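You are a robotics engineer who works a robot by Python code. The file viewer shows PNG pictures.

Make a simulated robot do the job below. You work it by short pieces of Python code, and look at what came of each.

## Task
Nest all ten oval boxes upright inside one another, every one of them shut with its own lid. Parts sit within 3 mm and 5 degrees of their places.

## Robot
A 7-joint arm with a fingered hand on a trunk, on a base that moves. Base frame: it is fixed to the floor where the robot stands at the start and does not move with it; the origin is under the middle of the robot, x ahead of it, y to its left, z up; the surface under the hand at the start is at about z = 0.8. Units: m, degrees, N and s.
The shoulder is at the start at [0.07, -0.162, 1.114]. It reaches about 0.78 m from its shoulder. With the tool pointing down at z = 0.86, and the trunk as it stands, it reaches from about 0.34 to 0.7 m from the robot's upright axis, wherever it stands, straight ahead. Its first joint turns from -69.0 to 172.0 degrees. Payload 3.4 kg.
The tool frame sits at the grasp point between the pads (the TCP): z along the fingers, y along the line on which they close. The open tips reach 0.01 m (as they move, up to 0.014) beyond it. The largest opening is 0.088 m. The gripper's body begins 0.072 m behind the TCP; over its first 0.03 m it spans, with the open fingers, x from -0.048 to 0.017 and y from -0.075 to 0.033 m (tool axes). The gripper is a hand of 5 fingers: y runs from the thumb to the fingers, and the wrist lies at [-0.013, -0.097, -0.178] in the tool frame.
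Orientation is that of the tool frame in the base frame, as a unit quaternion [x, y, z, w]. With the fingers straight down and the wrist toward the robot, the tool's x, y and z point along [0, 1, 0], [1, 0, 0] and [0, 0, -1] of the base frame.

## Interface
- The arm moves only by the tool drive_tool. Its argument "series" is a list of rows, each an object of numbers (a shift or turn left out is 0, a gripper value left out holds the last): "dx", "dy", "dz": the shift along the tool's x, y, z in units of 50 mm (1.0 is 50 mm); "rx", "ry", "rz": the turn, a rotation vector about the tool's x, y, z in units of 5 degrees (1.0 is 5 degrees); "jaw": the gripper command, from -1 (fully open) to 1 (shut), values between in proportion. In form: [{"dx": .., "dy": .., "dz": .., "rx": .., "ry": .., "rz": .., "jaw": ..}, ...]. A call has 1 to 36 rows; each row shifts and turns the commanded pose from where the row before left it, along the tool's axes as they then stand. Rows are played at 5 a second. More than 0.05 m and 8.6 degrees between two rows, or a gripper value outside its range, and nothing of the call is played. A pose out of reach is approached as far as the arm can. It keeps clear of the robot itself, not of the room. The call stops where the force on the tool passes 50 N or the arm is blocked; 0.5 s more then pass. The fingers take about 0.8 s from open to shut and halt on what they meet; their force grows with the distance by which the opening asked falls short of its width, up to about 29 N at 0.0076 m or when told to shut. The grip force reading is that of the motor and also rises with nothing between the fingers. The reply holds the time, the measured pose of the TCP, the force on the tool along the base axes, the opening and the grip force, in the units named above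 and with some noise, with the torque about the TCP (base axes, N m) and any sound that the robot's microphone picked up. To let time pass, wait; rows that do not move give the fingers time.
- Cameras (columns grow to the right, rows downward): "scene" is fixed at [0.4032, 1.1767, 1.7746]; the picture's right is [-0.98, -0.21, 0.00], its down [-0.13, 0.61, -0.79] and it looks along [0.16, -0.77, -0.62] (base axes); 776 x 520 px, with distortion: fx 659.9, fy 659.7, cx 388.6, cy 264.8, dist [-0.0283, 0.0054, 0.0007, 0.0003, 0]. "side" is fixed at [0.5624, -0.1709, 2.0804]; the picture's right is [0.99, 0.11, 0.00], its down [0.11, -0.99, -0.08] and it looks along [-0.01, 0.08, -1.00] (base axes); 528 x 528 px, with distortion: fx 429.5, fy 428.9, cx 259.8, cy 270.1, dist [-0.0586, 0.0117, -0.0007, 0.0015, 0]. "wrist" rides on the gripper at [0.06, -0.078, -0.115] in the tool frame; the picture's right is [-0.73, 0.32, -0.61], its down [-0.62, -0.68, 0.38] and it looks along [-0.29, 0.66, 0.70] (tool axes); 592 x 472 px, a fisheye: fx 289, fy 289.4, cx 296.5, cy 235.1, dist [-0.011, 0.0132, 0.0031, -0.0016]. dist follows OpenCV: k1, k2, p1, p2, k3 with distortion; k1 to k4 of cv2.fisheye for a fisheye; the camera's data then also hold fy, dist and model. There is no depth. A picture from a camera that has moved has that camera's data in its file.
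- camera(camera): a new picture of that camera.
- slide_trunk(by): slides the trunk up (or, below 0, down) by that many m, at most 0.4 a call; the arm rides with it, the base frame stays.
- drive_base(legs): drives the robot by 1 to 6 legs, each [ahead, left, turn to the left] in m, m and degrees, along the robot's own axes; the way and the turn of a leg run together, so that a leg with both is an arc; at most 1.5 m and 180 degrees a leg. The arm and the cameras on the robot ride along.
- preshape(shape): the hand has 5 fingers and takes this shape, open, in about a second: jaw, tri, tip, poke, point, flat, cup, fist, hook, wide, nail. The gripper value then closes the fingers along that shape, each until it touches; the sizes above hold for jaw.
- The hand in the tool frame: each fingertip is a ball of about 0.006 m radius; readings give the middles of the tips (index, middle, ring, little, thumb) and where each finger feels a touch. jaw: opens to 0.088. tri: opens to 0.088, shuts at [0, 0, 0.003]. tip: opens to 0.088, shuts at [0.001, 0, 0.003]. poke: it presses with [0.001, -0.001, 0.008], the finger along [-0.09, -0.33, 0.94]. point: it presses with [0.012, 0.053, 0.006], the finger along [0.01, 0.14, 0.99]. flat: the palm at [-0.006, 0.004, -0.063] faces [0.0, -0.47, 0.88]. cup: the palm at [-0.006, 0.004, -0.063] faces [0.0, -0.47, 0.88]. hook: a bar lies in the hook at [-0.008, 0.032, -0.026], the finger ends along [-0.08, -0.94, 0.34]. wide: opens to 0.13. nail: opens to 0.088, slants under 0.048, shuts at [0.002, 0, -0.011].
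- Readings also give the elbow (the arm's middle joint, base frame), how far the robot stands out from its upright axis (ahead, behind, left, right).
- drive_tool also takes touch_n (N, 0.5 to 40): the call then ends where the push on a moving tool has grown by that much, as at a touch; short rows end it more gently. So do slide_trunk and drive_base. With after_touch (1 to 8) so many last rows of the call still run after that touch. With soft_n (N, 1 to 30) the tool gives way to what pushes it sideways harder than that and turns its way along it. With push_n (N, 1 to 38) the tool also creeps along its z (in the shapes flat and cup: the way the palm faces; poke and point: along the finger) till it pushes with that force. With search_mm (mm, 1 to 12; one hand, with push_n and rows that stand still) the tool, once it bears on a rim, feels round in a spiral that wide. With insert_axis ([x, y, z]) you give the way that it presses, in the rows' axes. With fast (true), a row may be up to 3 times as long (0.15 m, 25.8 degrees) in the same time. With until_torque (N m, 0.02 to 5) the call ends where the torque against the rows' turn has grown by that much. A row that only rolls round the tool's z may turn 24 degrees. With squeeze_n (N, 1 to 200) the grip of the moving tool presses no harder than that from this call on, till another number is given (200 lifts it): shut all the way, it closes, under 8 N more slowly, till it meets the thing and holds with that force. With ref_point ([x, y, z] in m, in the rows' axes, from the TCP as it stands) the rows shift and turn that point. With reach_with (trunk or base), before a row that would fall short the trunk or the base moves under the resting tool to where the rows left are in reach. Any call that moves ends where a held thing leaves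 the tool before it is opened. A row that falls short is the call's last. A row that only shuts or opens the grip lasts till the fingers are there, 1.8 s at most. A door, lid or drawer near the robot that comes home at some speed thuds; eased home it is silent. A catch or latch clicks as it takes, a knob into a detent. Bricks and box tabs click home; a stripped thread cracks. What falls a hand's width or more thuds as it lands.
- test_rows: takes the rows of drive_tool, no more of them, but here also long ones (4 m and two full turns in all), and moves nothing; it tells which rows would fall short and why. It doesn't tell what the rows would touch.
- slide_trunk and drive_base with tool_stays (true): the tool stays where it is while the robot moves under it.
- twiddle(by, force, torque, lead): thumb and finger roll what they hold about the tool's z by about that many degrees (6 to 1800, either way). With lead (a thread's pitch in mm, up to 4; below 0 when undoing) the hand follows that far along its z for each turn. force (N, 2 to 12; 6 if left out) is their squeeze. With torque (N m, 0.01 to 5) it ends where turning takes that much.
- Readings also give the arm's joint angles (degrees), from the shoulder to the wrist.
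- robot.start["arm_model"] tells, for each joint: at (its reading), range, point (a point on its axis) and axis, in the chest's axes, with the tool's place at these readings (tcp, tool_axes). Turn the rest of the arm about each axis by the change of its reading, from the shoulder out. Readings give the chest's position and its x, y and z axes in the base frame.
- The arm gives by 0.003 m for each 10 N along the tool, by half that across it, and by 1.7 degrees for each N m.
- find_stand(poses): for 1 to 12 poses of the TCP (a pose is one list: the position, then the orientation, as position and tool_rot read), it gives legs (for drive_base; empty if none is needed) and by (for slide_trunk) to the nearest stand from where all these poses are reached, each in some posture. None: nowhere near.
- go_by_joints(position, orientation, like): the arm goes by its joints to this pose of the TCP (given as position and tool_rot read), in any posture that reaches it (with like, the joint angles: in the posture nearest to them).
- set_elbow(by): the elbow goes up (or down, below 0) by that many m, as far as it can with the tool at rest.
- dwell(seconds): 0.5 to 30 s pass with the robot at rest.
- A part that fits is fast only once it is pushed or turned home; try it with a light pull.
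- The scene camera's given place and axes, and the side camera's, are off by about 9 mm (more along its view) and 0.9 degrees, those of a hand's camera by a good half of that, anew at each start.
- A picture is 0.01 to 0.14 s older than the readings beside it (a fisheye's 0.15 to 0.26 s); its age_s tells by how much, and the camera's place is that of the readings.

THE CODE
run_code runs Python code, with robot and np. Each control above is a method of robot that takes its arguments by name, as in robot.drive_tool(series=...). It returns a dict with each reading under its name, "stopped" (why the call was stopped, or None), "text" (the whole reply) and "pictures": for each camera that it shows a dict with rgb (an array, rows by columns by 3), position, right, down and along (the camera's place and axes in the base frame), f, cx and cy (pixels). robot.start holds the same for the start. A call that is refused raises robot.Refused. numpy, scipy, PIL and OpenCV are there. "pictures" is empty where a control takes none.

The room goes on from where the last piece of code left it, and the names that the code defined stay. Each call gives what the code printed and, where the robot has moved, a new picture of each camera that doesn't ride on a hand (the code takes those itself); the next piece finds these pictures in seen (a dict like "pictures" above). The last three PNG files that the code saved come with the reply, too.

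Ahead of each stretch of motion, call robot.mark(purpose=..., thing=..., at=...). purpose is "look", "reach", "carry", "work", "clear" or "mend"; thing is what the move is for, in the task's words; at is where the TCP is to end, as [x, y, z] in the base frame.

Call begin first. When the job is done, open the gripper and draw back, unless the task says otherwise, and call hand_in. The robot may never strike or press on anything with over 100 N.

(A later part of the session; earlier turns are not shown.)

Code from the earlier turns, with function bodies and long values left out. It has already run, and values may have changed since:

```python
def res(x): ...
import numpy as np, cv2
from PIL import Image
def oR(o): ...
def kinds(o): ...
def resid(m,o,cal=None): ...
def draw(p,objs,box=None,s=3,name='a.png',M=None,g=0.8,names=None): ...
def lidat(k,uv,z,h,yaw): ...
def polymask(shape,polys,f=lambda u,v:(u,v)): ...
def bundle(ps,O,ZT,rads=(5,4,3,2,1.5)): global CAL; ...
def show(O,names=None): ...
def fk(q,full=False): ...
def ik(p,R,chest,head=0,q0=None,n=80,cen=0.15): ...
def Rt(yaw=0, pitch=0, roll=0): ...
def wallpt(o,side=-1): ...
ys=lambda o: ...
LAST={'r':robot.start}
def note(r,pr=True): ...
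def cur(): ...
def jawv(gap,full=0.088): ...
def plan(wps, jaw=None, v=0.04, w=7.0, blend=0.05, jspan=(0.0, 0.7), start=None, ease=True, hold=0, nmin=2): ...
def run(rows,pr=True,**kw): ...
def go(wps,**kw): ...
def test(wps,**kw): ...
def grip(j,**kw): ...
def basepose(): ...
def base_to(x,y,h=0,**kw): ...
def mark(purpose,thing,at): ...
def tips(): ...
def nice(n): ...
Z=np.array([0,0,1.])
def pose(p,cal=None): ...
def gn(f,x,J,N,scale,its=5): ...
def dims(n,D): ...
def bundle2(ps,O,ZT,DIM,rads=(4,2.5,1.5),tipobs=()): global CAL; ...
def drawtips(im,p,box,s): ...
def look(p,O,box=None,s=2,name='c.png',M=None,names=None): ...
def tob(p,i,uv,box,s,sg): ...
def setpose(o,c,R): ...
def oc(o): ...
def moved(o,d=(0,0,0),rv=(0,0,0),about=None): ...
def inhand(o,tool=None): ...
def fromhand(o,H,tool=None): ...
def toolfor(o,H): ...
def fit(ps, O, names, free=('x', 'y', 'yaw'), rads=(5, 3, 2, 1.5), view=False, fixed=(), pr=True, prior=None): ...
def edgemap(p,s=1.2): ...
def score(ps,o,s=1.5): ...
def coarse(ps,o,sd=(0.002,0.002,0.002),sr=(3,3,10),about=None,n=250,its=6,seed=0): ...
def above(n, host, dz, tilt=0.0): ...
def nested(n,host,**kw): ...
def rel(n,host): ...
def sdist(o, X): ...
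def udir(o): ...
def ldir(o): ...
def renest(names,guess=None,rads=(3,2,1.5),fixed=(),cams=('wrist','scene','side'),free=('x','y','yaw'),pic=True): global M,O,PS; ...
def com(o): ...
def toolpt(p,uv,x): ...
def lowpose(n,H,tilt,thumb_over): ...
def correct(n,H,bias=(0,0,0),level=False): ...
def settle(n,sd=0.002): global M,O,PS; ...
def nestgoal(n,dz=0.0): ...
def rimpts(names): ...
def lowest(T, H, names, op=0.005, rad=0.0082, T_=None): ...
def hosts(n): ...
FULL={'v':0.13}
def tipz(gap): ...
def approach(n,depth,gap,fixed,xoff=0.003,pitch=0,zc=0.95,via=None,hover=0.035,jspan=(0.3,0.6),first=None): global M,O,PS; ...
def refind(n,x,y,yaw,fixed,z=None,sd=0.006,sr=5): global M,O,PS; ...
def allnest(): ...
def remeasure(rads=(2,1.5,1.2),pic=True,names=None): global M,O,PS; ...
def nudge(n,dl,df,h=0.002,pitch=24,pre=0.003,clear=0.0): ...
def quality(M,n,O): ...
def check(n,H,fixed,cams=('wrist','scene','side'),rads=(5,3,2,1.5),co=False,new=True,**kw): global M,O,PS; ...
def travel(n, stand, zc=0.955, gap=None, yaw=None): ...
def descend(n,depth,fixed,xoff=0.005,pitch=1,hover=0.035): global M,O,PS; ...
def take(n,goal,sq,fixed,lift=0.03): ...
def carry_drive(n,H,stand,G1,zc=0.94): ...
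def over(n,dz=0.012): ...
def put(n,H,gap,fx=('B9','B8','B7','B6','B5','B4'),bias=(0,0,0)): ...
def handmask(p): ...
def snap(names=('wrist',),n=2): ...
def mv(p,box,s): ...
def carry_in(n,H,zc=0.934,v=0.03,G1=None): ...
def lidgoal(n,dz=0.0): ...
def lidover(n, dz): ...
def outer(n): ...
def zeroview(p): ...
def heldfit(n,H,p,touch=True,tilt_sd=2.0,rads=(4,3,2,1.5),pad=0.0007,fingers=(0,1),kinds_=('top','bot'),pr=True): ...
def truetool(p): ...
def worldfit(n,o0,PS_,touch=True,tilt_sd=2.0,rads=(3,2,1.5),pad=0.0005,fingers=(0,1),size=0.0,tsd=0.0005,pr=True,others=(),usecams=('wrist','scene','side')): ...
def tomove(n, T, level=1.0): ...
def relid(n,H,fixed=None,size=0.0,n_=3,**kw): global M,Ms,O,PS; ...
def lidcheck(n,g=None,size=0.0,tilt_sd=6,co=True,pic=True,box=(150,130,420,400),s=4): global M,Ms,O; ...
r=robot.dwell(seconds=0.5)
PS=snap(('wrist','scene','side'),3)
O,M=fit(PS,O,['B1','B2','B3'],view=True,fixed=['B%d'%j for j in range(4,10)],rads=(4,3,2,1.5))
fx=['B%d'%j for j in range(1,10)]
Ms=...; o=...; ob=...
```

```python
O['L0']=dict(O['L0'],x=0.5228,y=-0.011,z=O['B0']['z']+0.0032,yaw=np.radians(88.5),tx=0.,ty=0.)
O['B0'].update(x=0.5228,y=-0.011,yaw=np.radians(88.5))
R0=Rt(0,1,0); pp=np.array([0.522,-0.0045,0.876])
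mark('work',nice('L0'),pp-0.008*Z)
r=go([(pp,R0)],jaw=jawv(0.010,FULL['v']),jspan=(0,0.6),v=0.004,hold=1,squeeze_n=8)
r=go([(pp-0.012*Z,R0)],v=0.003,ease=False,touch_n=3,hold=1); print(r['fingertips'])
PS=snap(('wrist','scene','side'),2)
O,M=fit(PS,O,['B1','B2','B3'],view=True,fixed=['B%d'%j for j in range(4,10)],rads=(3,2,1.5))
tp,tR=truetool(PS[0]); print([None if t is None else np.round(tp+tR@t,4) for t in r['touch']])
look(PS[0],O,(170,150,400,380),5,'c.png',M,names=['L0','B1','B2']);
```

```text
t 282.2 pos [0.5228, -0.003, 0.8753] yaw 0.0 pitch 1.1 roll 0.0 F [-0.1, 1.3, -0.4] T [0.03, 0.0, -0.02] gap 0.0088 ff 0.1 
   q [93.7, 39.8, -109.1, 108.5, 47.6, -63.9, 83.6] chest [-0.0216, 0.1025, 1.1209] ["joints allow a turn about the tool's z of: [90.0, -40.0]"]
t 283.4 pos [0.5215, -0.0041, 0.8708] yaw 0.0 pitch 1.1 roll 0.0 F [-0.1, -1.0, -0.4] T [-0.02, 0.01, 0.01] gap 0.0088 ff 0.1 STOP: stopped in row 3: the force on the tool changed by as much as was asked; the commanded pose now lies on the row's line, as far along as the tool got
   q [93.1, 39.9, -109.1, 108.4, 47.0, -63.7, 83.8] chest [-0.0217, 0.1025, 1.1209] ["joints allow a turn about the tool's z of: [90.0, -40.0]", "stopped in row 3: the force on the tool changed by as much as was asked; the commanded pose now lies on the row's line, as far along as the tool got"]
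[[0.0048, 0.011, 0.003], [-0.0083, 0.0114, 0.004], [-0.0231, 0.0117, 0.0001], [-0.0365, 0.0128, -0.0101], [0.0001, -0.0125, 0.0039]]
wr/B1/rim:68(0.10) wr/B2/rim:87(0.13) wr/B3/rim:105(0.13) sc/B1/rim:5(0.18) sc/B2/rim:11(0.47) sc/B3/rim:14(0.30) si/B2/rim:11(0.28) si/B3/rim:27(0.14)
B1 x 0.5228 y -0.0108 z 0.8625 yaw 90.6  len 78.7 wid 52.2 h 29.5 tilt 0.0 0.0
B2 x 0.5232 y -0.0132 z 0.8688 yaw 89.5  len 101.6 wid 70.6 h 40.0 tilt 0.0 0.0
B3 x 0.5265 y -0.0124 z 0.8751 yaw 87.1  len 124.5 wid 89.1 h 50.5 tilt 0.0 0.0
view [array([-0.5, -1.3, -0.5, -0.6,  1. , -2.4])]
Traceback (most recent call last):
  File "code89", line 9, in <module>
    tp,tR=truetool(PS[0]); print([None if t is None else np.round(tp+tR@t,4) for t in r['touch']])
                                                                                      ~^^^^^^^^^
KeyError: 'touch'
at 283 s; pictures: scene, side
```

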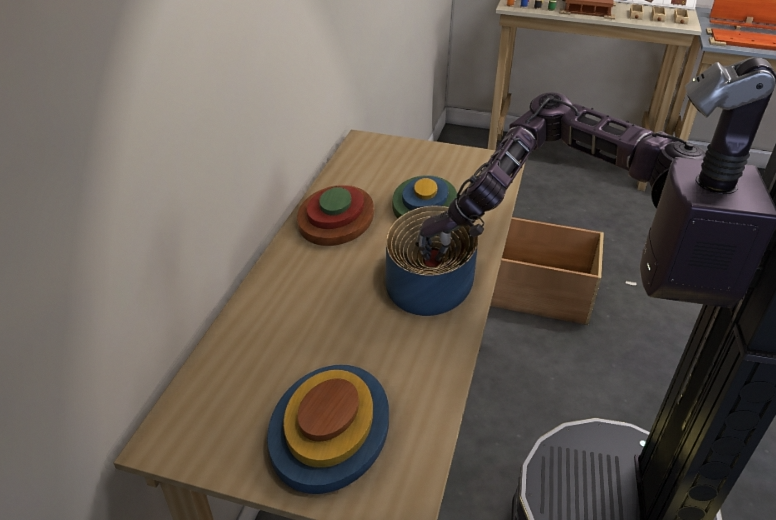

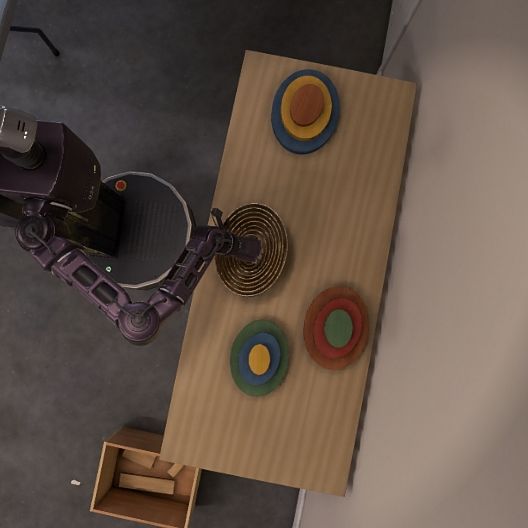

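```python
p,R=cur()
r=go([(p-0.0028*Z,R0)],v=0.002,ease=False,hold=2); print(r['fingertips'])
def touches(r=None,p=None):
    r=r or LAST['r']; tp,tR=truetool(p or PS[0])
    return [None if t is None else np.round(tp+tR@np.array(t),4).tolist() for t in r.get('touch',[])]
PS=snap(('wrist','scene','side'),2)
O,M=fit(PS,O,['B1','B2','B3'],view=True,fixed=['B%d'%j for j in range(4,10)],rads=(3,2,1.5))
print(touches())
look(PS[0],O,(170,150,400,380),5,'c.png',M,names=['L0','B1','B2']);
```

```text
t 284.2 pos [0.5215, -0.004, 0.8699] yaw 0.0 pitch 1.1 roll 0.0 F [-0.9, -0.4, 4.5] T [0.04, 0.1, 0.0] gap 0.0091 ff 0.0 
   q [92.9, 39.8, -109.0, 108.2, 46.9, -63.5, 83.7] chest [-0.021, 0.1019, 1.1205] ['mean force: [-0.43, -0.29, 4.72]', 'touch: [-, -, -, -, [0.0018, -0.0142, 0.0096]]', "joints allow a turn about the tool's z of: [90.0, -40.0]"]
[[0.0048, 0.011, 0.003], [-0.0083, 0.0114, 0.004], [-0.0231, 0.0117, 0.0001], [-0.0365, 0.0128, -0.0101], [-0.0006, -0.0114, 0.0024]]
wr/B1/rim:67(0.15) wr/B2/rim:84(0.12) wr/B3/rim:106(0.14) sc/B1/rim:6(0.29) sc/B2/rim:10(0.38) sc/B3/rim:14(0.20) si/B2/rim:11(0.39) si/B3/rim:28(0.18)
B1 x 0.5229 y -0.0108 z 0.8625 yaw 90.7  len 78.7 wid 52.2 h 29.5 tilt 0.0 0.0
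B2 x 0.5232 y -0.0132 z 0.8688 yaw 89.3  len 101.6 wid 70.6 h 40.0 tilt 0.0 0.0
B3 x 0.5265 y -0.0124 z 0.8751 yaw 87.1  len 124.5 wid 89.1 h 50.5 tilt 0.0 0.0
view [array([-1.4, -0.6, -0.8, -0.4, -0.2, -0.6])]
[None, None, None, None, [0.5069, -0.0006, 0.8599]]
at 284 s; pictures: scene, side, c.png
```

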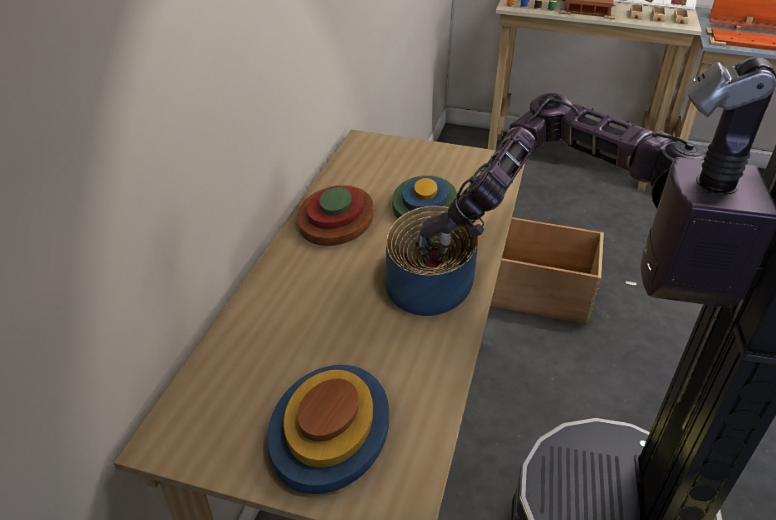

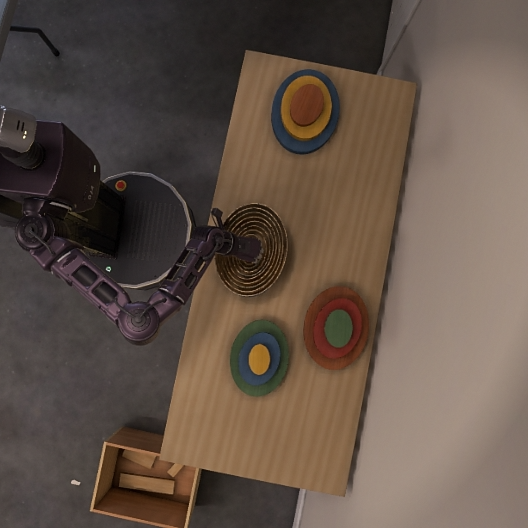

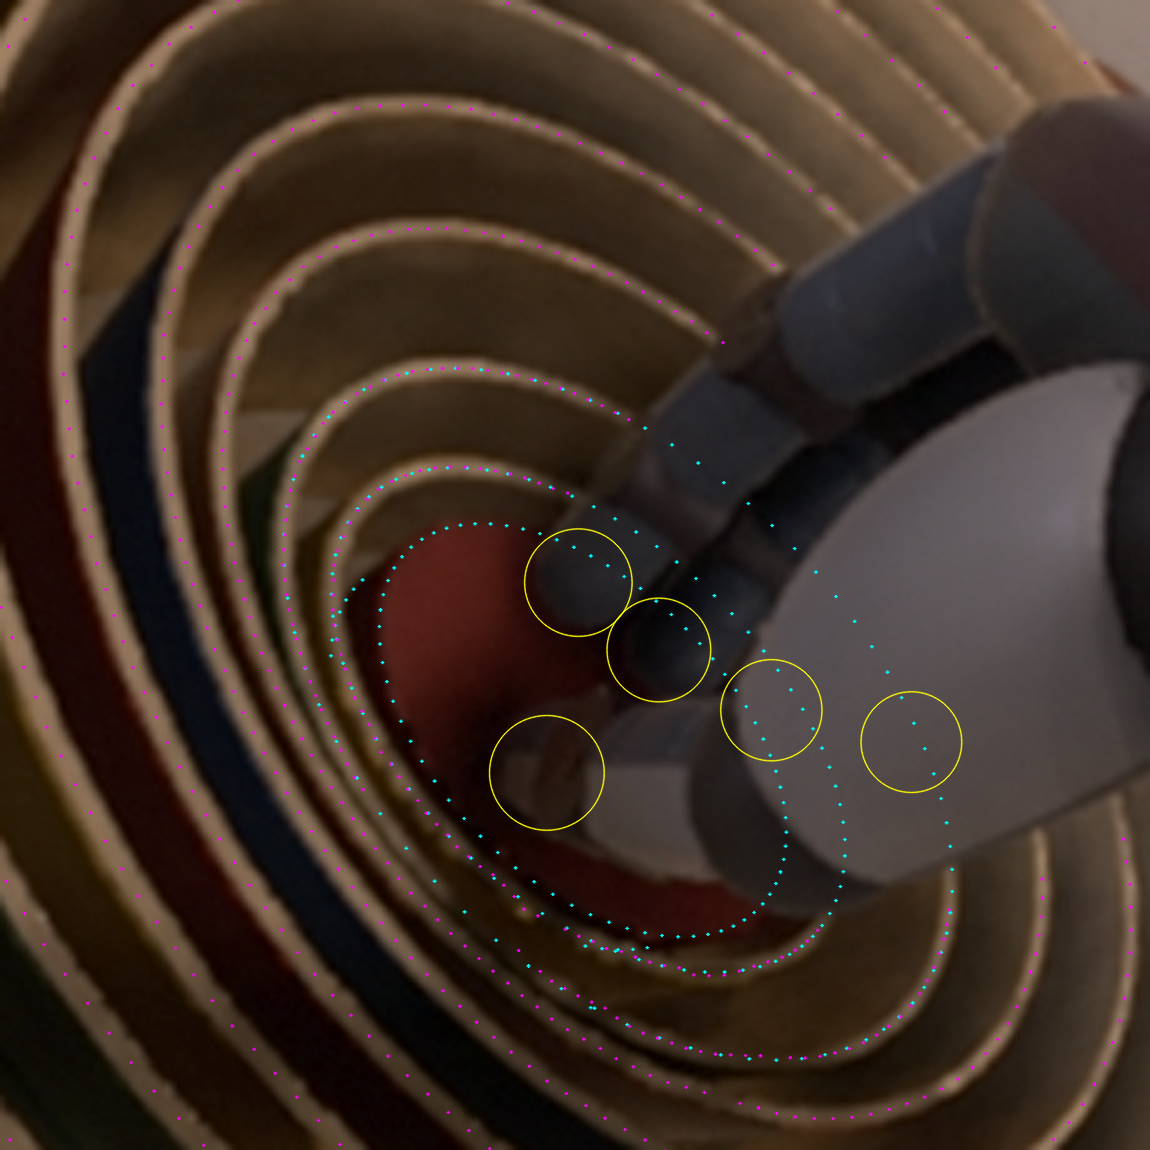

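```python
p,R=cur()
mark('mend',nice('B2'),[0.5395,-0.005,0.8745])
r=go([(np.r_[p[:2],0.8748],R0),(np.array([0.533,-0.005,0.8745]),R0),(np.array([0.5395,-0.005,0.8745]),R0)],v=[0.004,0.005,0.002],blend=0.002,hold=2); print(r['fingertips'])
PS=snap(('wrist','scene','side'),2)
for n in ('B1','B2','L0'): O[n]['x']+=0.002
O,M=fit(PS,O,['B1','B2','B3','B4'],view=True,fixed=['B%d'%j for j in range(5,10)],rads=(4,3,2,1.5))
for k in (1,2,3,4): rel('B%d'%k,'B%d'%(k+1))
print(touches())
look(PS[0],O,(150,130,420,400),4,'c.png',M,names=['L0','B1','B2']);
```

```text
t 286.3 pos [0.5394, -0.0041, 0.8729] yaw 0.0 pitch 0.6 roll 0.0 F [-0.6, 0.0, 1.6] T [0.0, 0.01, -0.01] gap 0.0107 ff 0.1 
   q [92.9, 38.5, -108.3, 103.6, 49.1, -61.8, 80.4] chest [-0.0196, 0.1015, 1.1203] ['mean force: [-0.24, -0.32, 0.55]', 'touch: [-, [-0.0104, 0.0294, -0.0023], -, -, -]', "joints allow a turn about the tool's z of: [90.0, -40.0]"]
[[0.0048, 0.011, 0.003], [-0.0091, 0.0111, 0.0038], [-0.0231, 0.0117, 0.0001], [-0.0365, 0.0128, -0.0101], [-0.0002, -0.012, 0.0034]]
wr/B1/rim:77(0.10) wr/B2/rim:103(0.08) wr/B3/rim:110(0.10) wr/B4/rim:114(0.10) sc/B1/rim:9(0.23) sc/B2/rim:17(0.42) sc/B3/rim:15(0.30) sc/B4/rim:25(0.17) si/B2/rim:7(0.10) si/B3/rim:17(0.19) si/B4/rim:32(0.13)
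B1 x 0.5279 y -0.0109 z 0.8625 yaw 91.2  len 78.7 wid 52.2 h 29.5 tilt 0.0 0.0
B2 x 0.5280 y -0.0132 z 0.8688 yaw 89.5  len 101.6 wid 70.6 h 40.0 tilt 0.0 0.0
B3 x 0.5283 y -0.0124 z 0.8751 yaw 87.3  len 124.5 wid 89.1 h 50.5 tilt 0.0 0.0
B4 x 0.5283 y -0.0129 z 0.8814 yaw 83.7  len 147.5 wid 107.5 h 61.1 tilt 0.0 0.0
view [array([-0.5, -0.4, -0.5, -0.7,  0.7, -1.6])]
B1 in B2: along long 2.3 mm, toward far side -0.1 mm, dz -6.3, yaw 1.8, tilt 0.0 0.0
B2 in B3: along long -0.9 mm, toward far side -0.3 mm, dz -6.3, yaw 2.1, tilt 0.0 0.0
B3 in B4: along long 0.6 mm, toward far side -0.0 mm, dz -6.3, yaw 3.6, tilt 0.0 0.0
B4 in B5: along long -1.0 mm, toward far side 2.1 mm, dz -6.3, yaw 3.5, tilt 0.0 0.0
[None, [0.5685, -0.0139, 0.8758], None, None, None]
at 287 s; pictures: scene, side, c.png
```

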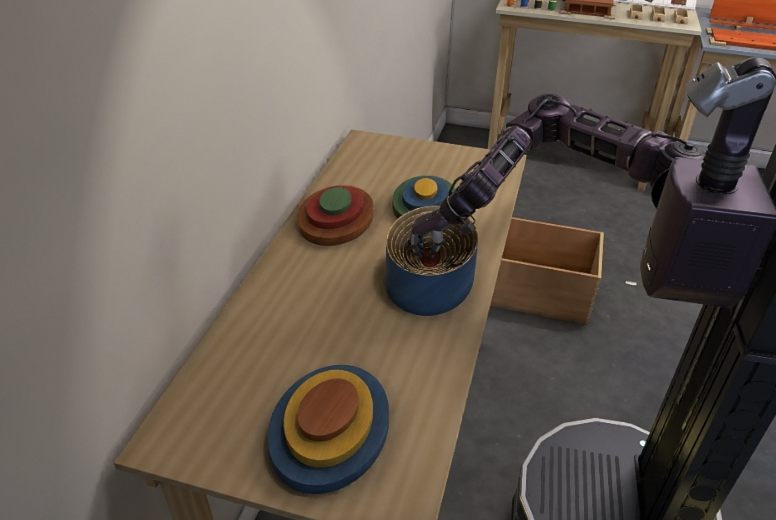

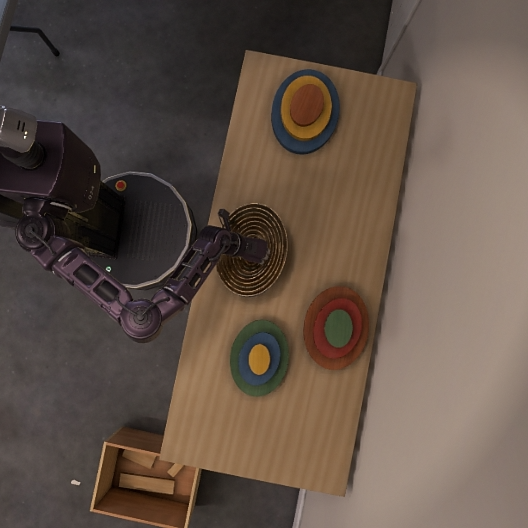

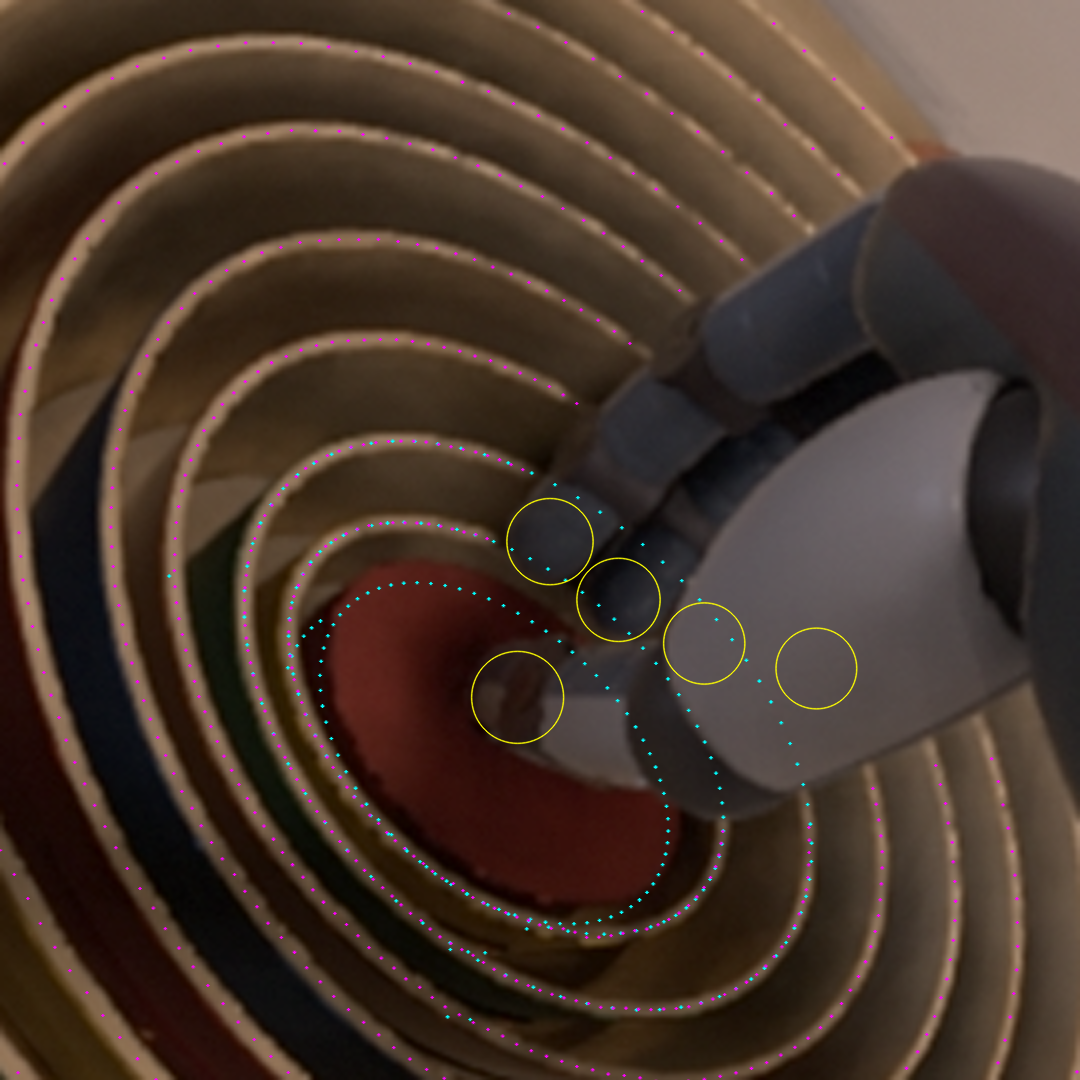

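```python
for n in ('L0','B0'): O[n]['x']=0.5279
p,R=cur()
first=[(p+[-0.007,0,0.012],R),(np.array([0.531,-0.02,0.94]),R)]
g=approach('L1',0.002,0.085,['L4','L7'],xoff=0.006,pitch=1,zc=0.935,first=first,jspan=(0.35,0.6),hover=0.03)
print(g)
o,_,Ms=worldfit('L1',O['L1'],PS,touch=False,tilt_sd=0.1,fingers=(),size=0.003,others=['L4'])
o4,_,Ms=worldfit('L4',O['L4'],PS,touch=False,tilt_sd=0.1,fingers=(),size=0.003,others=['L1','L7'])
o7,_,Ms=worldfit('L7',O['L7'],PS,touch=False,tilt_sd=0.1,fingers=(),size=0.003,others=['L1','L4'])
look(PS[0],O,None,2,'c.png',M,names=['L1','L4','L7']);
```

```text
t 289.5 pos [0.5861, -0.3123, 0.8846] yaw 3.9 pitch 0.9 roll 0.1 F [0.1, 0.0, -0.2] T [0.02, 0.02, 0.02] gap 0.0847 ff 0.1 
   q [88.7, 59.7, -99.9, 62.6, 95.9, -42.0, -2.4] chest [-0.0202, 0.1004, 1.1167] ["joints allow a turn about the tool's z of: [100.0, -30.0]"]
wr/L1/top:61(0.18) wr/L1/bot:33(0.34) sc/L1/top:18(0.25)
L1 x 0.5855 y -0.3181 z 0.8545 yaw 93.4  len 86.8 wid 60.3 h 14.1 tilt 0.0 0.0
view [array([ 1.6, -1.6, -3.4,  2.9,  1.9, -2. ])]
(array([ 0.58517262, -0.3121427 ,  0.85551339]), array([[-0.05898359,  0.99810691,  0.01742202],
       [ 0.99825895,  0.05897461,  0.00102941],
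       [ 0.        ,  0.01745241, -0.9998477 ]]))
wr/top:73(0.06) wr/bot:39(0.08) sc/top:33(0.05) touch  H [-6.4 -1.1 35.1] sd [0.2 0.3 0.3 1.7 1.7 5.2 0.3 0.1 0.2]
L1 x 0.5858 y -0.3179 z 0.8539 yaw 94.3  len 86.7 wid 60.5 h 12.7 tilt 0.0 -0.0
wr/top:90(0.09) wr/bot:42(0.13) sc/top:43(0.13) si/top:25(0.08) touch  H [-6.4 -1.4 48.4] sd [0.1 0.1 0.2 1.6 1.7 3.2 0.1 0.1 0.5]
L4 x 0.5858 y -0.3179 z 0.8405 yaw 78.1  len 155.6 wid 116.0 h 17.3 tilt -0.0 0.0
wr/top:93(0.08) sc/top:73(0.26) sc/bot:32(0.48) si/top:66(0.09) touch  H [-6.5 -1.4 67.7] sd [0.1 0.1 0.2 1.4 2.1 2.8 0.1 0.1 0.6]
L7 x 0.5861 y -0.3181 z 0.8213 yaw 87.4  len 225.3 wid 172.0 h 20.9 tilt 0.0 -0.1
at 289 s; pictures: scene, side, c.png
```

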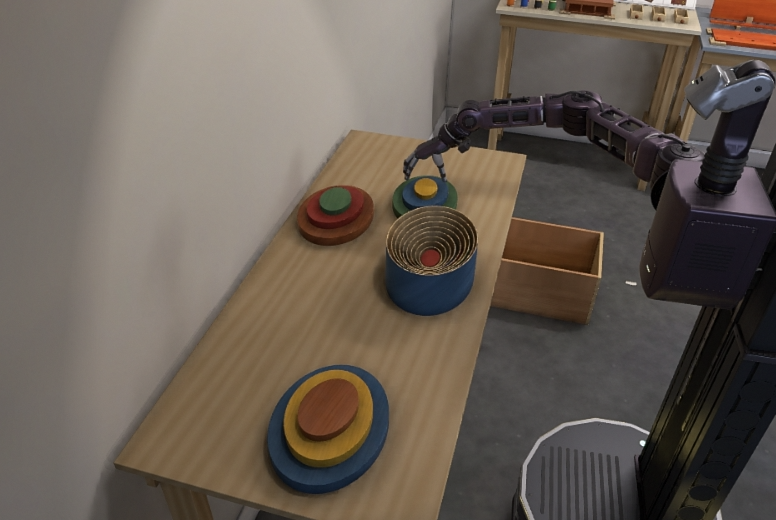

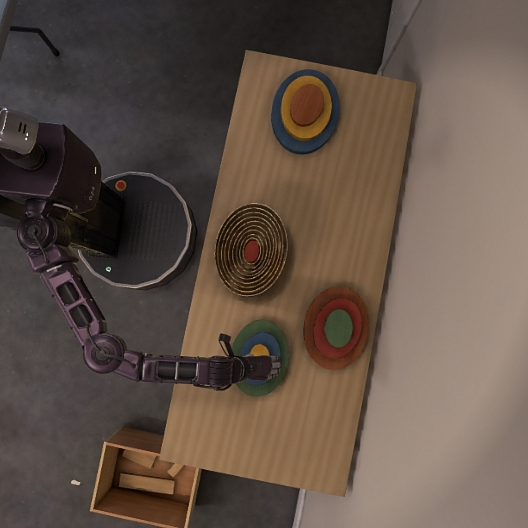

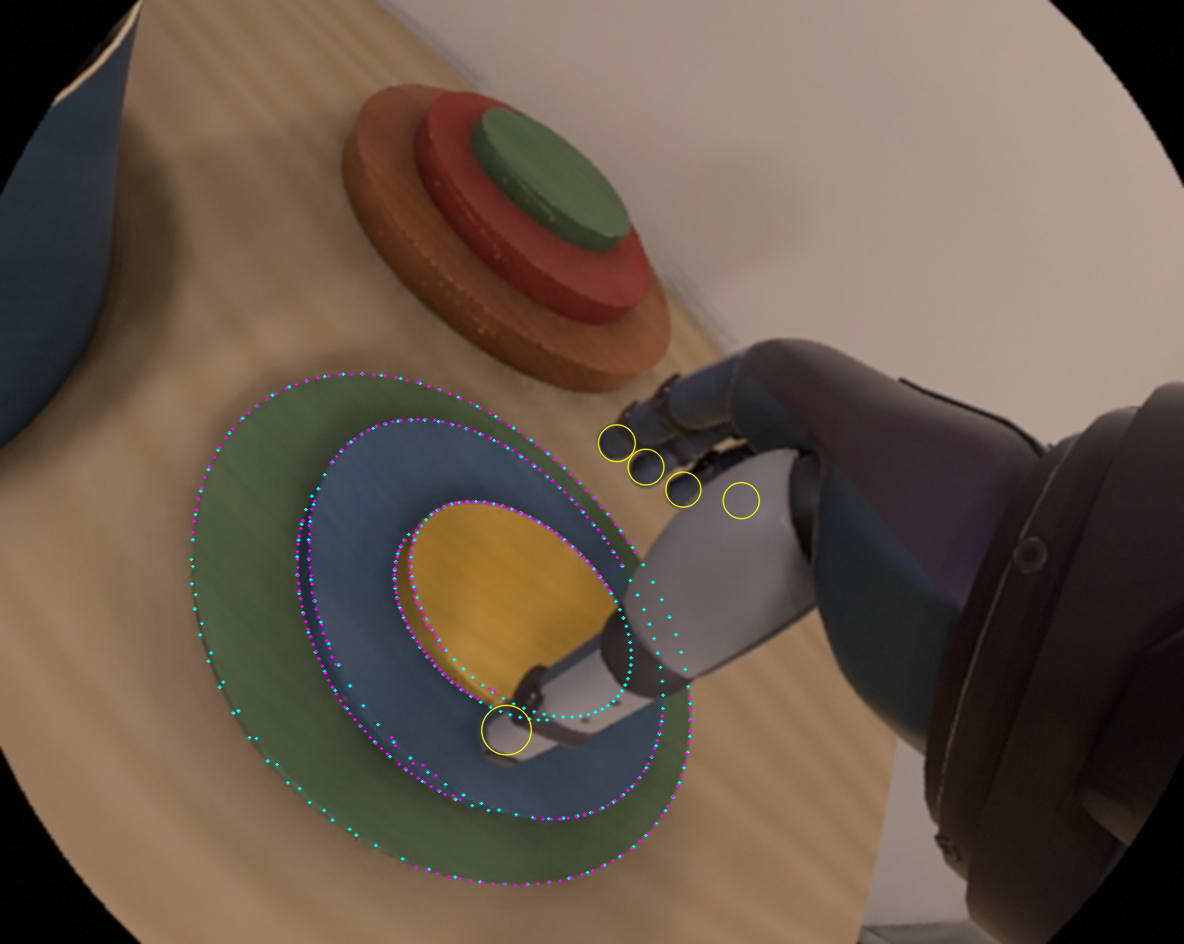

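```python
O['L1']=dict(o,h=0.013,tx=0.,ty=0.); O['L4']=dict(o4,h=0.018,tx=0.,ty=0.); O['L7']=dict(o7,h=0.0215,tx=0.,ty=0.)
def gripgoal(n,Hd,pitch=1):
    tp,tR=truetool(PS[0]); p,R=cur(); Rg=Rt(ys(O[n]),pitch)
    return oc(O[n])-Rg@np.array(Hd)+(p-tp),Rg@tR.T@R
def takelid(n,Hd,sq,lift=0.025,pitch=1,v=0.012):
    pg,Rg=gripgoal(n,Hd,pitch); mark('reach',nice(n),pg)
    go([(pg,Rg)],v=v)
    r=run([{'jaw':1.0},{'dx':0.},{'dx':0.}],squeeze_n=sq); print(r['fingertips'])
    Rd=Rt(ys(O[n]),pitch); return (np.array(Hd),Rd.T@oR(O[n]))
def carrylid(n,H,dz=0.02,zc=0.93,v=0.03):
    T1=lidover(n,dz); p1,R1=toolfor(T1,H); p,R=cur()
    zt=toolfor(dict(T1,z=zc+T1['h']),H)[0][2]
    mark('carry',nice(n),p1-0.01*Z)
    return go([(np.r_[p[:2],zt+0.003],R),(np.r_[p1[:2],zt+0.003],R1),(p1,R1)],v=[v-0.005,v+0.005,0.018],w=5,blend=[0.03,0.015],hold=2)
HL=takelid('L1',(-0.006,-0.001,0.0008),3.5)
r=LAST['r']
if sum(t is not None for t in r.get('touch',[]))>=3:
    carrylid('L1',HL,dz=0.022)
    HL=relid('L1',HL,size=0.0005)
    look(PS[0],O,(130,110,420,400),4,'c.png',Ms,names=['L1','B1','B2']);
```

```text
t 290.8 pos [0.5873, -0.3123, 0.8513] yaw 4.5 pitch 0.8 roll 0.1 F [0.2, 1.3, 0.1] T [0.03, -0.02, -0.03] gap 0.0847 ff 0.0 
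   q [85.3, 58.0, -102.1, 59.6, 99.6, -37.1, -5.7] chest [-0.0202, 0.1004, 1.1165] ["joints allow a turn about the tool's z of: [0.0, -30.0]"]
t 292.3 pos [0.5871, -0.3125, 0.8515] yaw 4.5 pitch 0.8 roll 0.1 F [0.3, -0.2, 1.3] T [0.01, -0.02, 0.01] gap 0.0571 ff 3.6 
   q [85.3, 58.1, -102.1, 59.6, 99.6, -37.2, -5.7] chest [-0.0202, 0.1005, 1.1165] ['mean force: [-0.21, -0.13, -0.09]', 'touch: [-, [-0.0078, 0.0278, 0.0059], [-0.0221, 0.0238, 0.0005], -, [0.0006, -0.0348, 0.0032]]', "joints allow a turn about the tool's z of: [0.0, -30.0]"]
[[0.0051, 0.0323, 0.0041], [-0.0096, 0.0323, 0.0031], [-0.0226, 0.0288, -0.0002], [-0.0352, 0.0476, -0.0163], [0.0014, -0.0377, 0.0032]]
t 296.3 pos [0.5285, -0.005, 0.8968] yaw 1.1 pitch 1.1 roll 0.1 F [0.1, -1.1, 0.9] T [0.02, 0.0, -0.02] gap 0.0571 ff 3.4 
   q [97.1, 40.4, -107.8, 108.0, 52.3, -63.8, 79.3] chest [-0.019, 0.1023, 1.1139] ['mean force: [0.47, -0.4, -0.39]', 'touch: [[0.0044, 0.027, 0.0034], [-0.0083, 0.0267, 0.0028], [-0.0214, 0.025, -0.0004], -, [0.0001, -0.032, 0.0029]]', "joints allow a turn about the tool's z of: [90.0, -110.0]"]
wr/top:66(0.12) wr/bot:34(0.07) sc/top:40(0.12) sc/bot:15(0.08) touch [-0.7 -1.3 -0.4  1. ] H [-4.1 -1.4 -3.5] sd [0.2 0.4 0.3 7.6 9.7 8.7 0.4 0.2 0.2]
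L1 x 0.5269 y -0.0086 z 0.9001 yaw 89.9  len 84.8 wid 59.4 h 13.2 tilt -0.9 -0.2
L1 in B1: along long 2.3 mm, toward far side -1.0 mm, dz 37.7, yaw -1.4, tilt -0.9 -0.2
view [-0.5 -0.4 -0.1 -2.2 -0.2 -0.9]
at 296 s; pictures: scene, side, c.png
```

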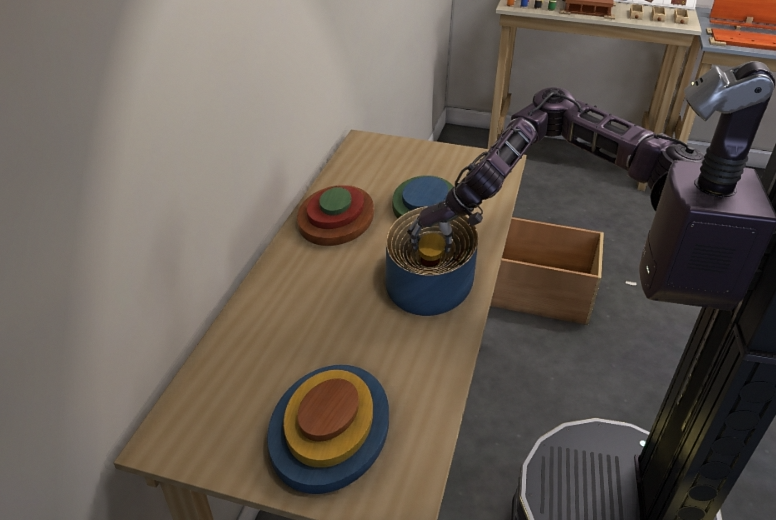

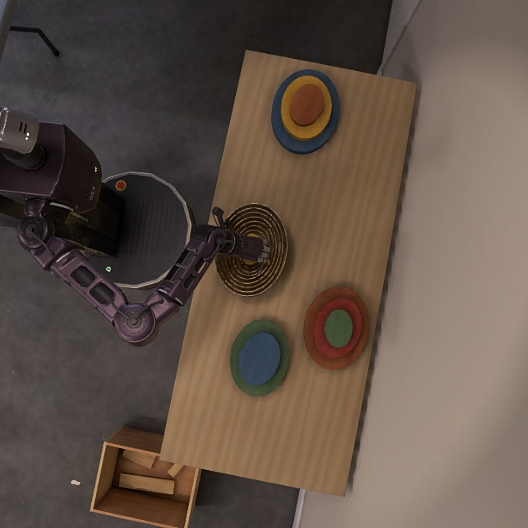

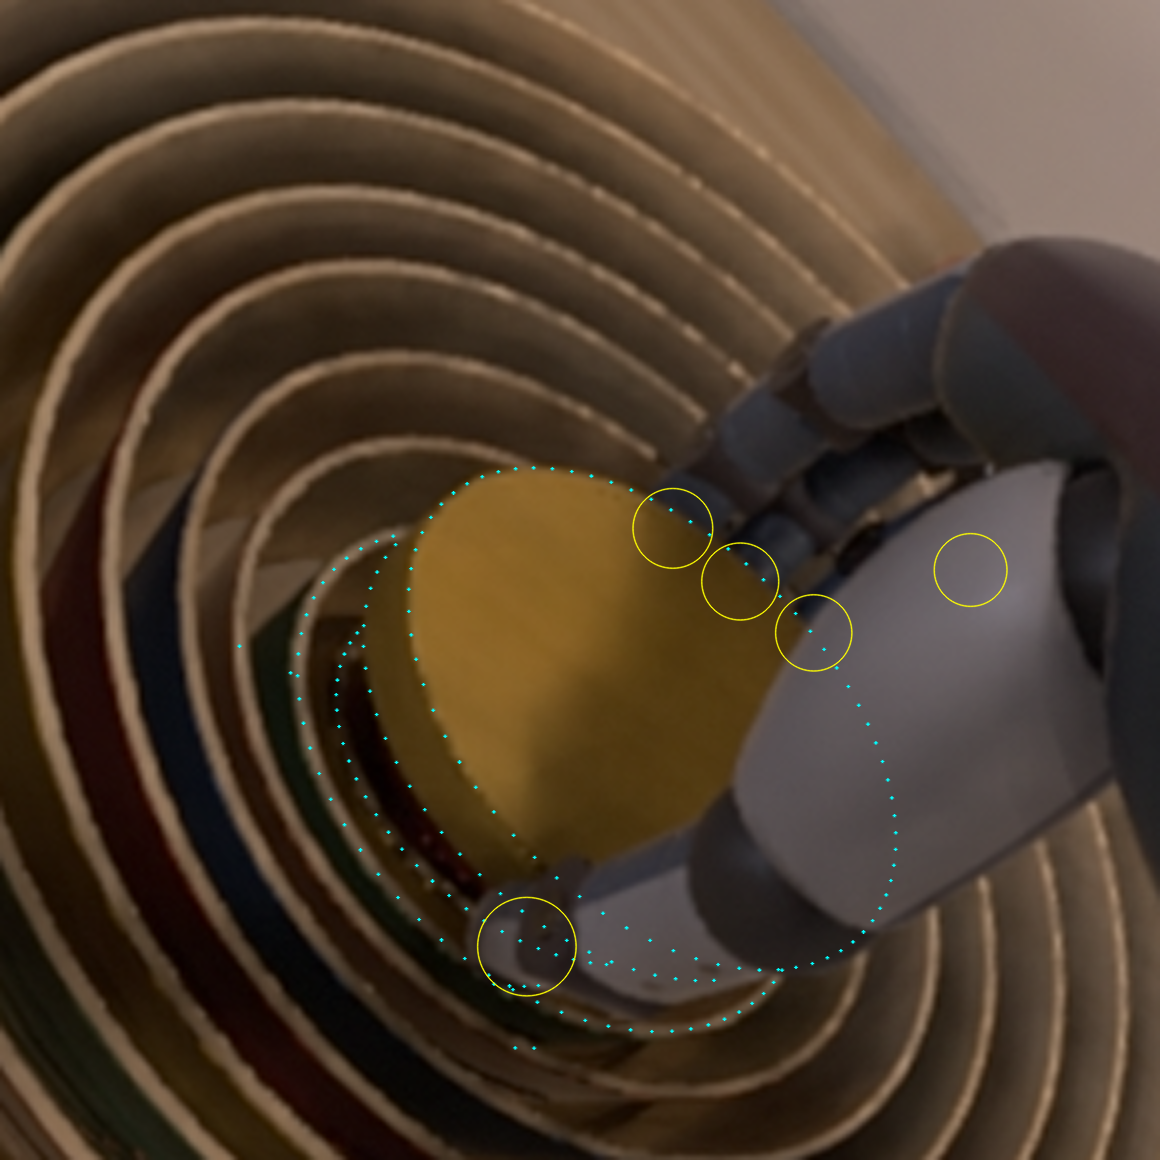

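```python
oA,HA,_=worldfit('L1',O['L1'],PS,touch=False,size=0.001)
O['L1'],HL,_=worldfit('L1',O['L1'],PS,tsd=0.0015,size=0.001)
def downlid(n,H,op=0.004,rad=0.008,level=0.7,extra=0.0,bias=(0,0,0),dyaw=0):
    G=moved(lidgoal(n),d=bias,rv=(0,0,np.radians(dyaw))); T=lowest(G,H,outer(n),op=op,rad=rad) if outer(n) else G; T=moved(T,extra*Z); print('lower edge above rim',(T['z']-T['h']-O['B'+n[1]]['z'])*1000)
    pT,RT=tomove(n,T,level); mark('carry',nice(n),pT)
    return go([(pT,RT)],v=0.008,hold=2,squeeze_n=2)
downlid('L1',HL,extra=-0.001,dyaw=-0.5)
HL=relid('L1',HL,tsd=0.0015)
look(PS[0],O,(130,110,420,400),4,'c.png',Ms,names=['L1','B1','B2','B3']);
```

```text
wr/top:71(0.13) wr/bot:35(0.06) sc/top:40(0.12) sc/bot:14(0.05) touch  H [-3.6 -1.4 -3.7] sd [ 0.2  0.4  0.3  7.8 10.8 11.5  0.4  0.2  0.3]
L1 x 0.5269 y -0.0082 z 0.9003 yaw 89.8  len 83.9 wid 59.3 h 13.2 tilt -1.3 0.1
wr/top:71(0.13) wr/bot:35(0.06) sc/top:40(0.13) sc/bot:14(0.06) touch [-0.7 -1.2 -0.2  1. ] H [-3.6 -1.4 -3.7] sd [ 0.2  0.4  0.3  7.5 10.4 10.9  0.4  0.2  0.2]
L1 x 0.5269 y -0.0082 z 0.9004 yaw 89.8  len 83.9 wid 59.3 h 13.2 tilt -1.3 0.1
lower edge above rim 13.442200937444749
t 297.4 pos [0.5278, -0.008, 0.886] yaw 2.1 pitch 1.5 roll 0.8 F [-0.5, 0.1, 0.3] T [-0.02, 0.0, 0.0] gap 0.0559 ff 2.5 
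   q [95.5, 41.3, -108.0, 107.9, 50.5, -61.7, 79.0] chest [-0.019, 0.1023, 1.1139] ['mean force: [-0.2, -0.33, 0.01]', 'touch: [[0.0052, 0.0272, 0.0036], [-0.009, 0.0269, 0.0035], [-0.0218, 0.0259, -0.0005], -, [-0.0002, -0.0316, 0.003]]', "joints allow a turn about the tool's z of: [100.0, -40.0]"]
wr/top:73(0.14) wr/bot:33(0.08) sc/top:40(0.28) sc/bot:13(0.07) touch [-1.4 -2.1 -0.6  1.8] H [-4.7 -0.3 -2. ] sd [0.2 0.1 0.2 4.9 3.8 8.9 0.  0.  0. ]
L1 x 0.5273 y -0.0112 z 0.8901 yaw 90.2  len 83.9 wid 59.3 h 13.2 tilt -1.1 0.4
L1 in B1: along long -0.3 mm, toward far side -0.6 mm, dz 27.7, yaw -1.0, tilt -1.1 0.4
view [ 0.1 -1.9 -2.  -2.2  0.1 -1.3]
at 297 s; pictures: scene, side, c.png
```

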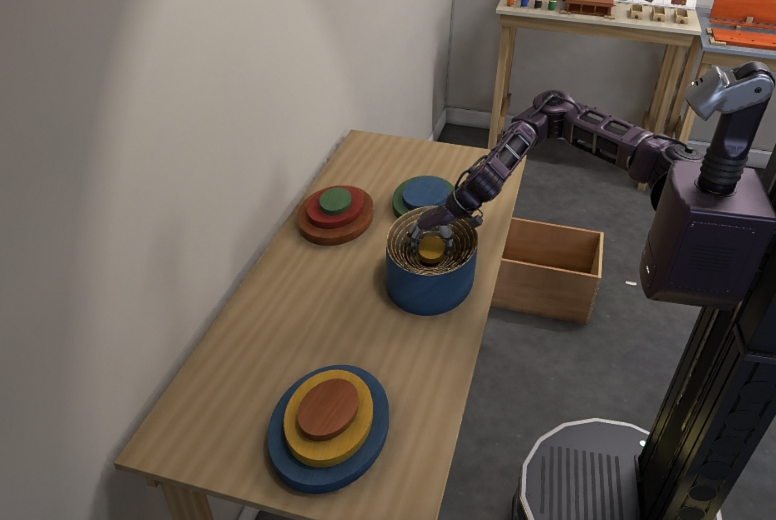

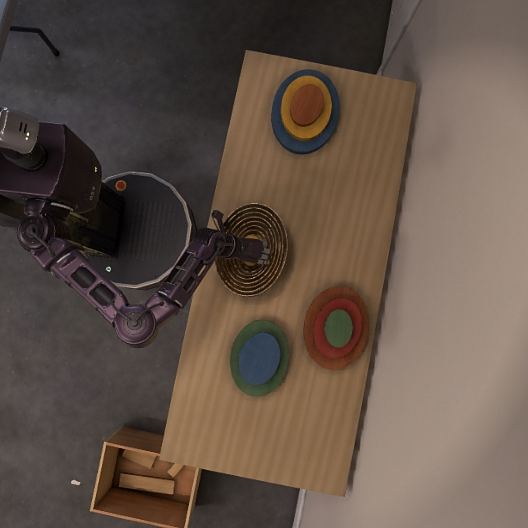

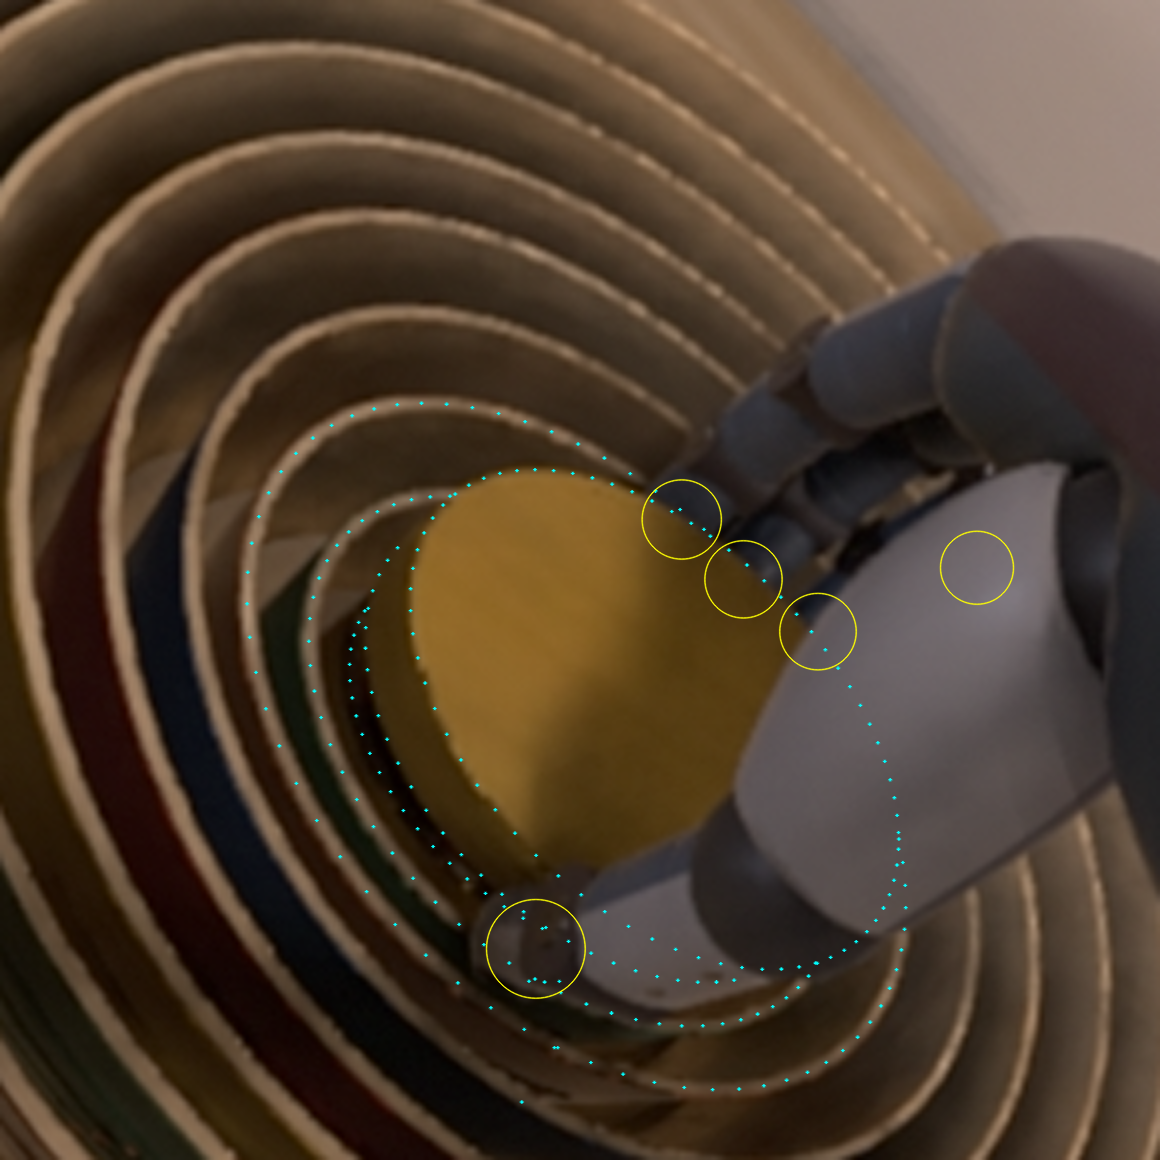

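```python
MOUNT=np.array([0.06,-0.078,-0.115])
def truetool(p):
    (ca,Ra),(cb,Rb)=pose(zeroview(p)),pose(p); tR=p['tool'][1]
    if abs(Ra[2,2]-p['along'][2])>0.05: Ra,Rb=Ra.T,Rb.T
    D=Rb@Ra.T; tp=np.array(p['position'])-tR@MOUNT
    return cb+D@(tp-ca),D@tR
print(np.array(PS[0]['position'])-PS[0]['tool'][1]@MOUNT-PS[0]['tool'][0])
def droplid(n,gap,dz=-0.0015,bias=(0,0,0),dyaw=0):
    global PS
    T=moved(dict(lidgoal(n),z=O[n]['z']+dz),d=bias,rv=(0,0,np.radians(dyaw))); pT,RT=tomove(n,T,0.5)
    go([(pT,RT)],v=0.004,hold=1); mark('clear',nice(n),pT)
    r=run([{'jaw':jawv(gap,FULL['v'])}]+[{'dx':0.}]*3)
    PS=snap(('wrist','scene','side'),3)
def seated(n,dzs=(0.0035,),box=(130,110,420,400),tilt_sd=3):
    global O,M,Ms
    k=int(n[1]); fx=outer(n); O[n]=lidgoal(n)
    if len(fx)>2: O,M=fit(PS,O,fx[:2],view=True,fixed=fx[2:],rads=(3,2,1.5),pr=False)
    elif fx: O,M=fit(PS,O,fx[:1],view=True,fixed=fx[1:]+['B9'][:0],rads=(3,2,1.5),pr=False)
    for m in fx[:2]:
        if m!='B9': rel(m,'B%d'%(int(m[1])+1))
    for dz in dzs:
        o,_,Ms=worldfit(n,dict(lidgoal(n),z=O['B%d'%k]['z']+dz),PS,touch=False,tilt_sd=tilt_sd,others=fx,rads=(3,2,1.5,1.5)); O[n]=o; rel(n,'B%d'%k)
    if fx: rel(n,fx[0])
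    look(PS[0],O,box,4 if box else 2,'c.png',Ms,names=[n]+fx[:1]); look(PS[1],O,(375,200,495,320),8,'b.png',Ms,names=[n]+fx[:1])
droplid('L1',0.063,dz=-0.001,dyaw=-0.5)
seated('L1')
```

```text
[ 0.00243447  0.0005789  -0.00186633]
t 298.1 pos [0.5295, -0.0078, 0.885] yaw 2.6 pitch 1.4 roll 1.2 F [-0.9, 0.4, -0.5] T [0.02, 0.02, -0.01] gap 0.0561 ff 2.3 
   q [95.3, 41.6, -107.9, 107.6, 50.8, -60.7, 78.3] chest [-0.019, 0.1022, 1.1139] ['touch: [[0.0049, 0.0266, 0.0025], [-0.0091, 0.0267, 0.0045], [-0.0222, 0.0248, 0.0001], -, [-0.0006, -0.0322, 0.002]]', "joints allow a turn about the tool's z of: [100.0, -40.0]"]
t 299.5 pos [0.5294, -0.0079, 0.8853] yaw 2.6 pitch 1.4 roll 1.2 F [-0.2, -0.2, -0.1] T [0.0, -0.01, 0.01] gap 0.0638 ff 0.1 
   q [95.3, 41.6, -107.9, 107.6, 50.8, -60.8, 78.3] chest [-0.0191, 0.1023, 1.1139] ['mean force: [0.2, -0.35, 0.34]', "joints allow a turn about the tool's z of: [100.0, -40.0]"]
B2 in B3: along long -0.9 mm, toward far side -0.2 mm, dz -6.3, yaw 2.2, tilt 0.0 0.0
B3 in B4: along long 0.5 mm, toward far side -1.2 mm, dz -6.3, yaw 3.9, tilt 0.0 0.0
wr/top:83(0.09) sc/top:28(0.10) touch  H [-4.6 -4.  18.8] sd [ 0.3  0.2  0.6 14.8  8.6 24.1  0.   0.   0. ]
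L1 x 0.5269 y -0.0106 z 0.8669 yaw 92.7  len 83.9 wid 59.3 h 13.2 tilt -0.6 1.1
L1 in B1: along long 0.4 mm, toward far side -1.0 mm, dz 4.4, yaw 1.4, tilt -0.6 1.1
L1 in B2: along long 2.6 mm, toward far side 0.0 mm, dz -1.9, yaw 2.9, tilt -0.6 1.1
at 300 s; pictures: scene, side, c.png, b.png
```

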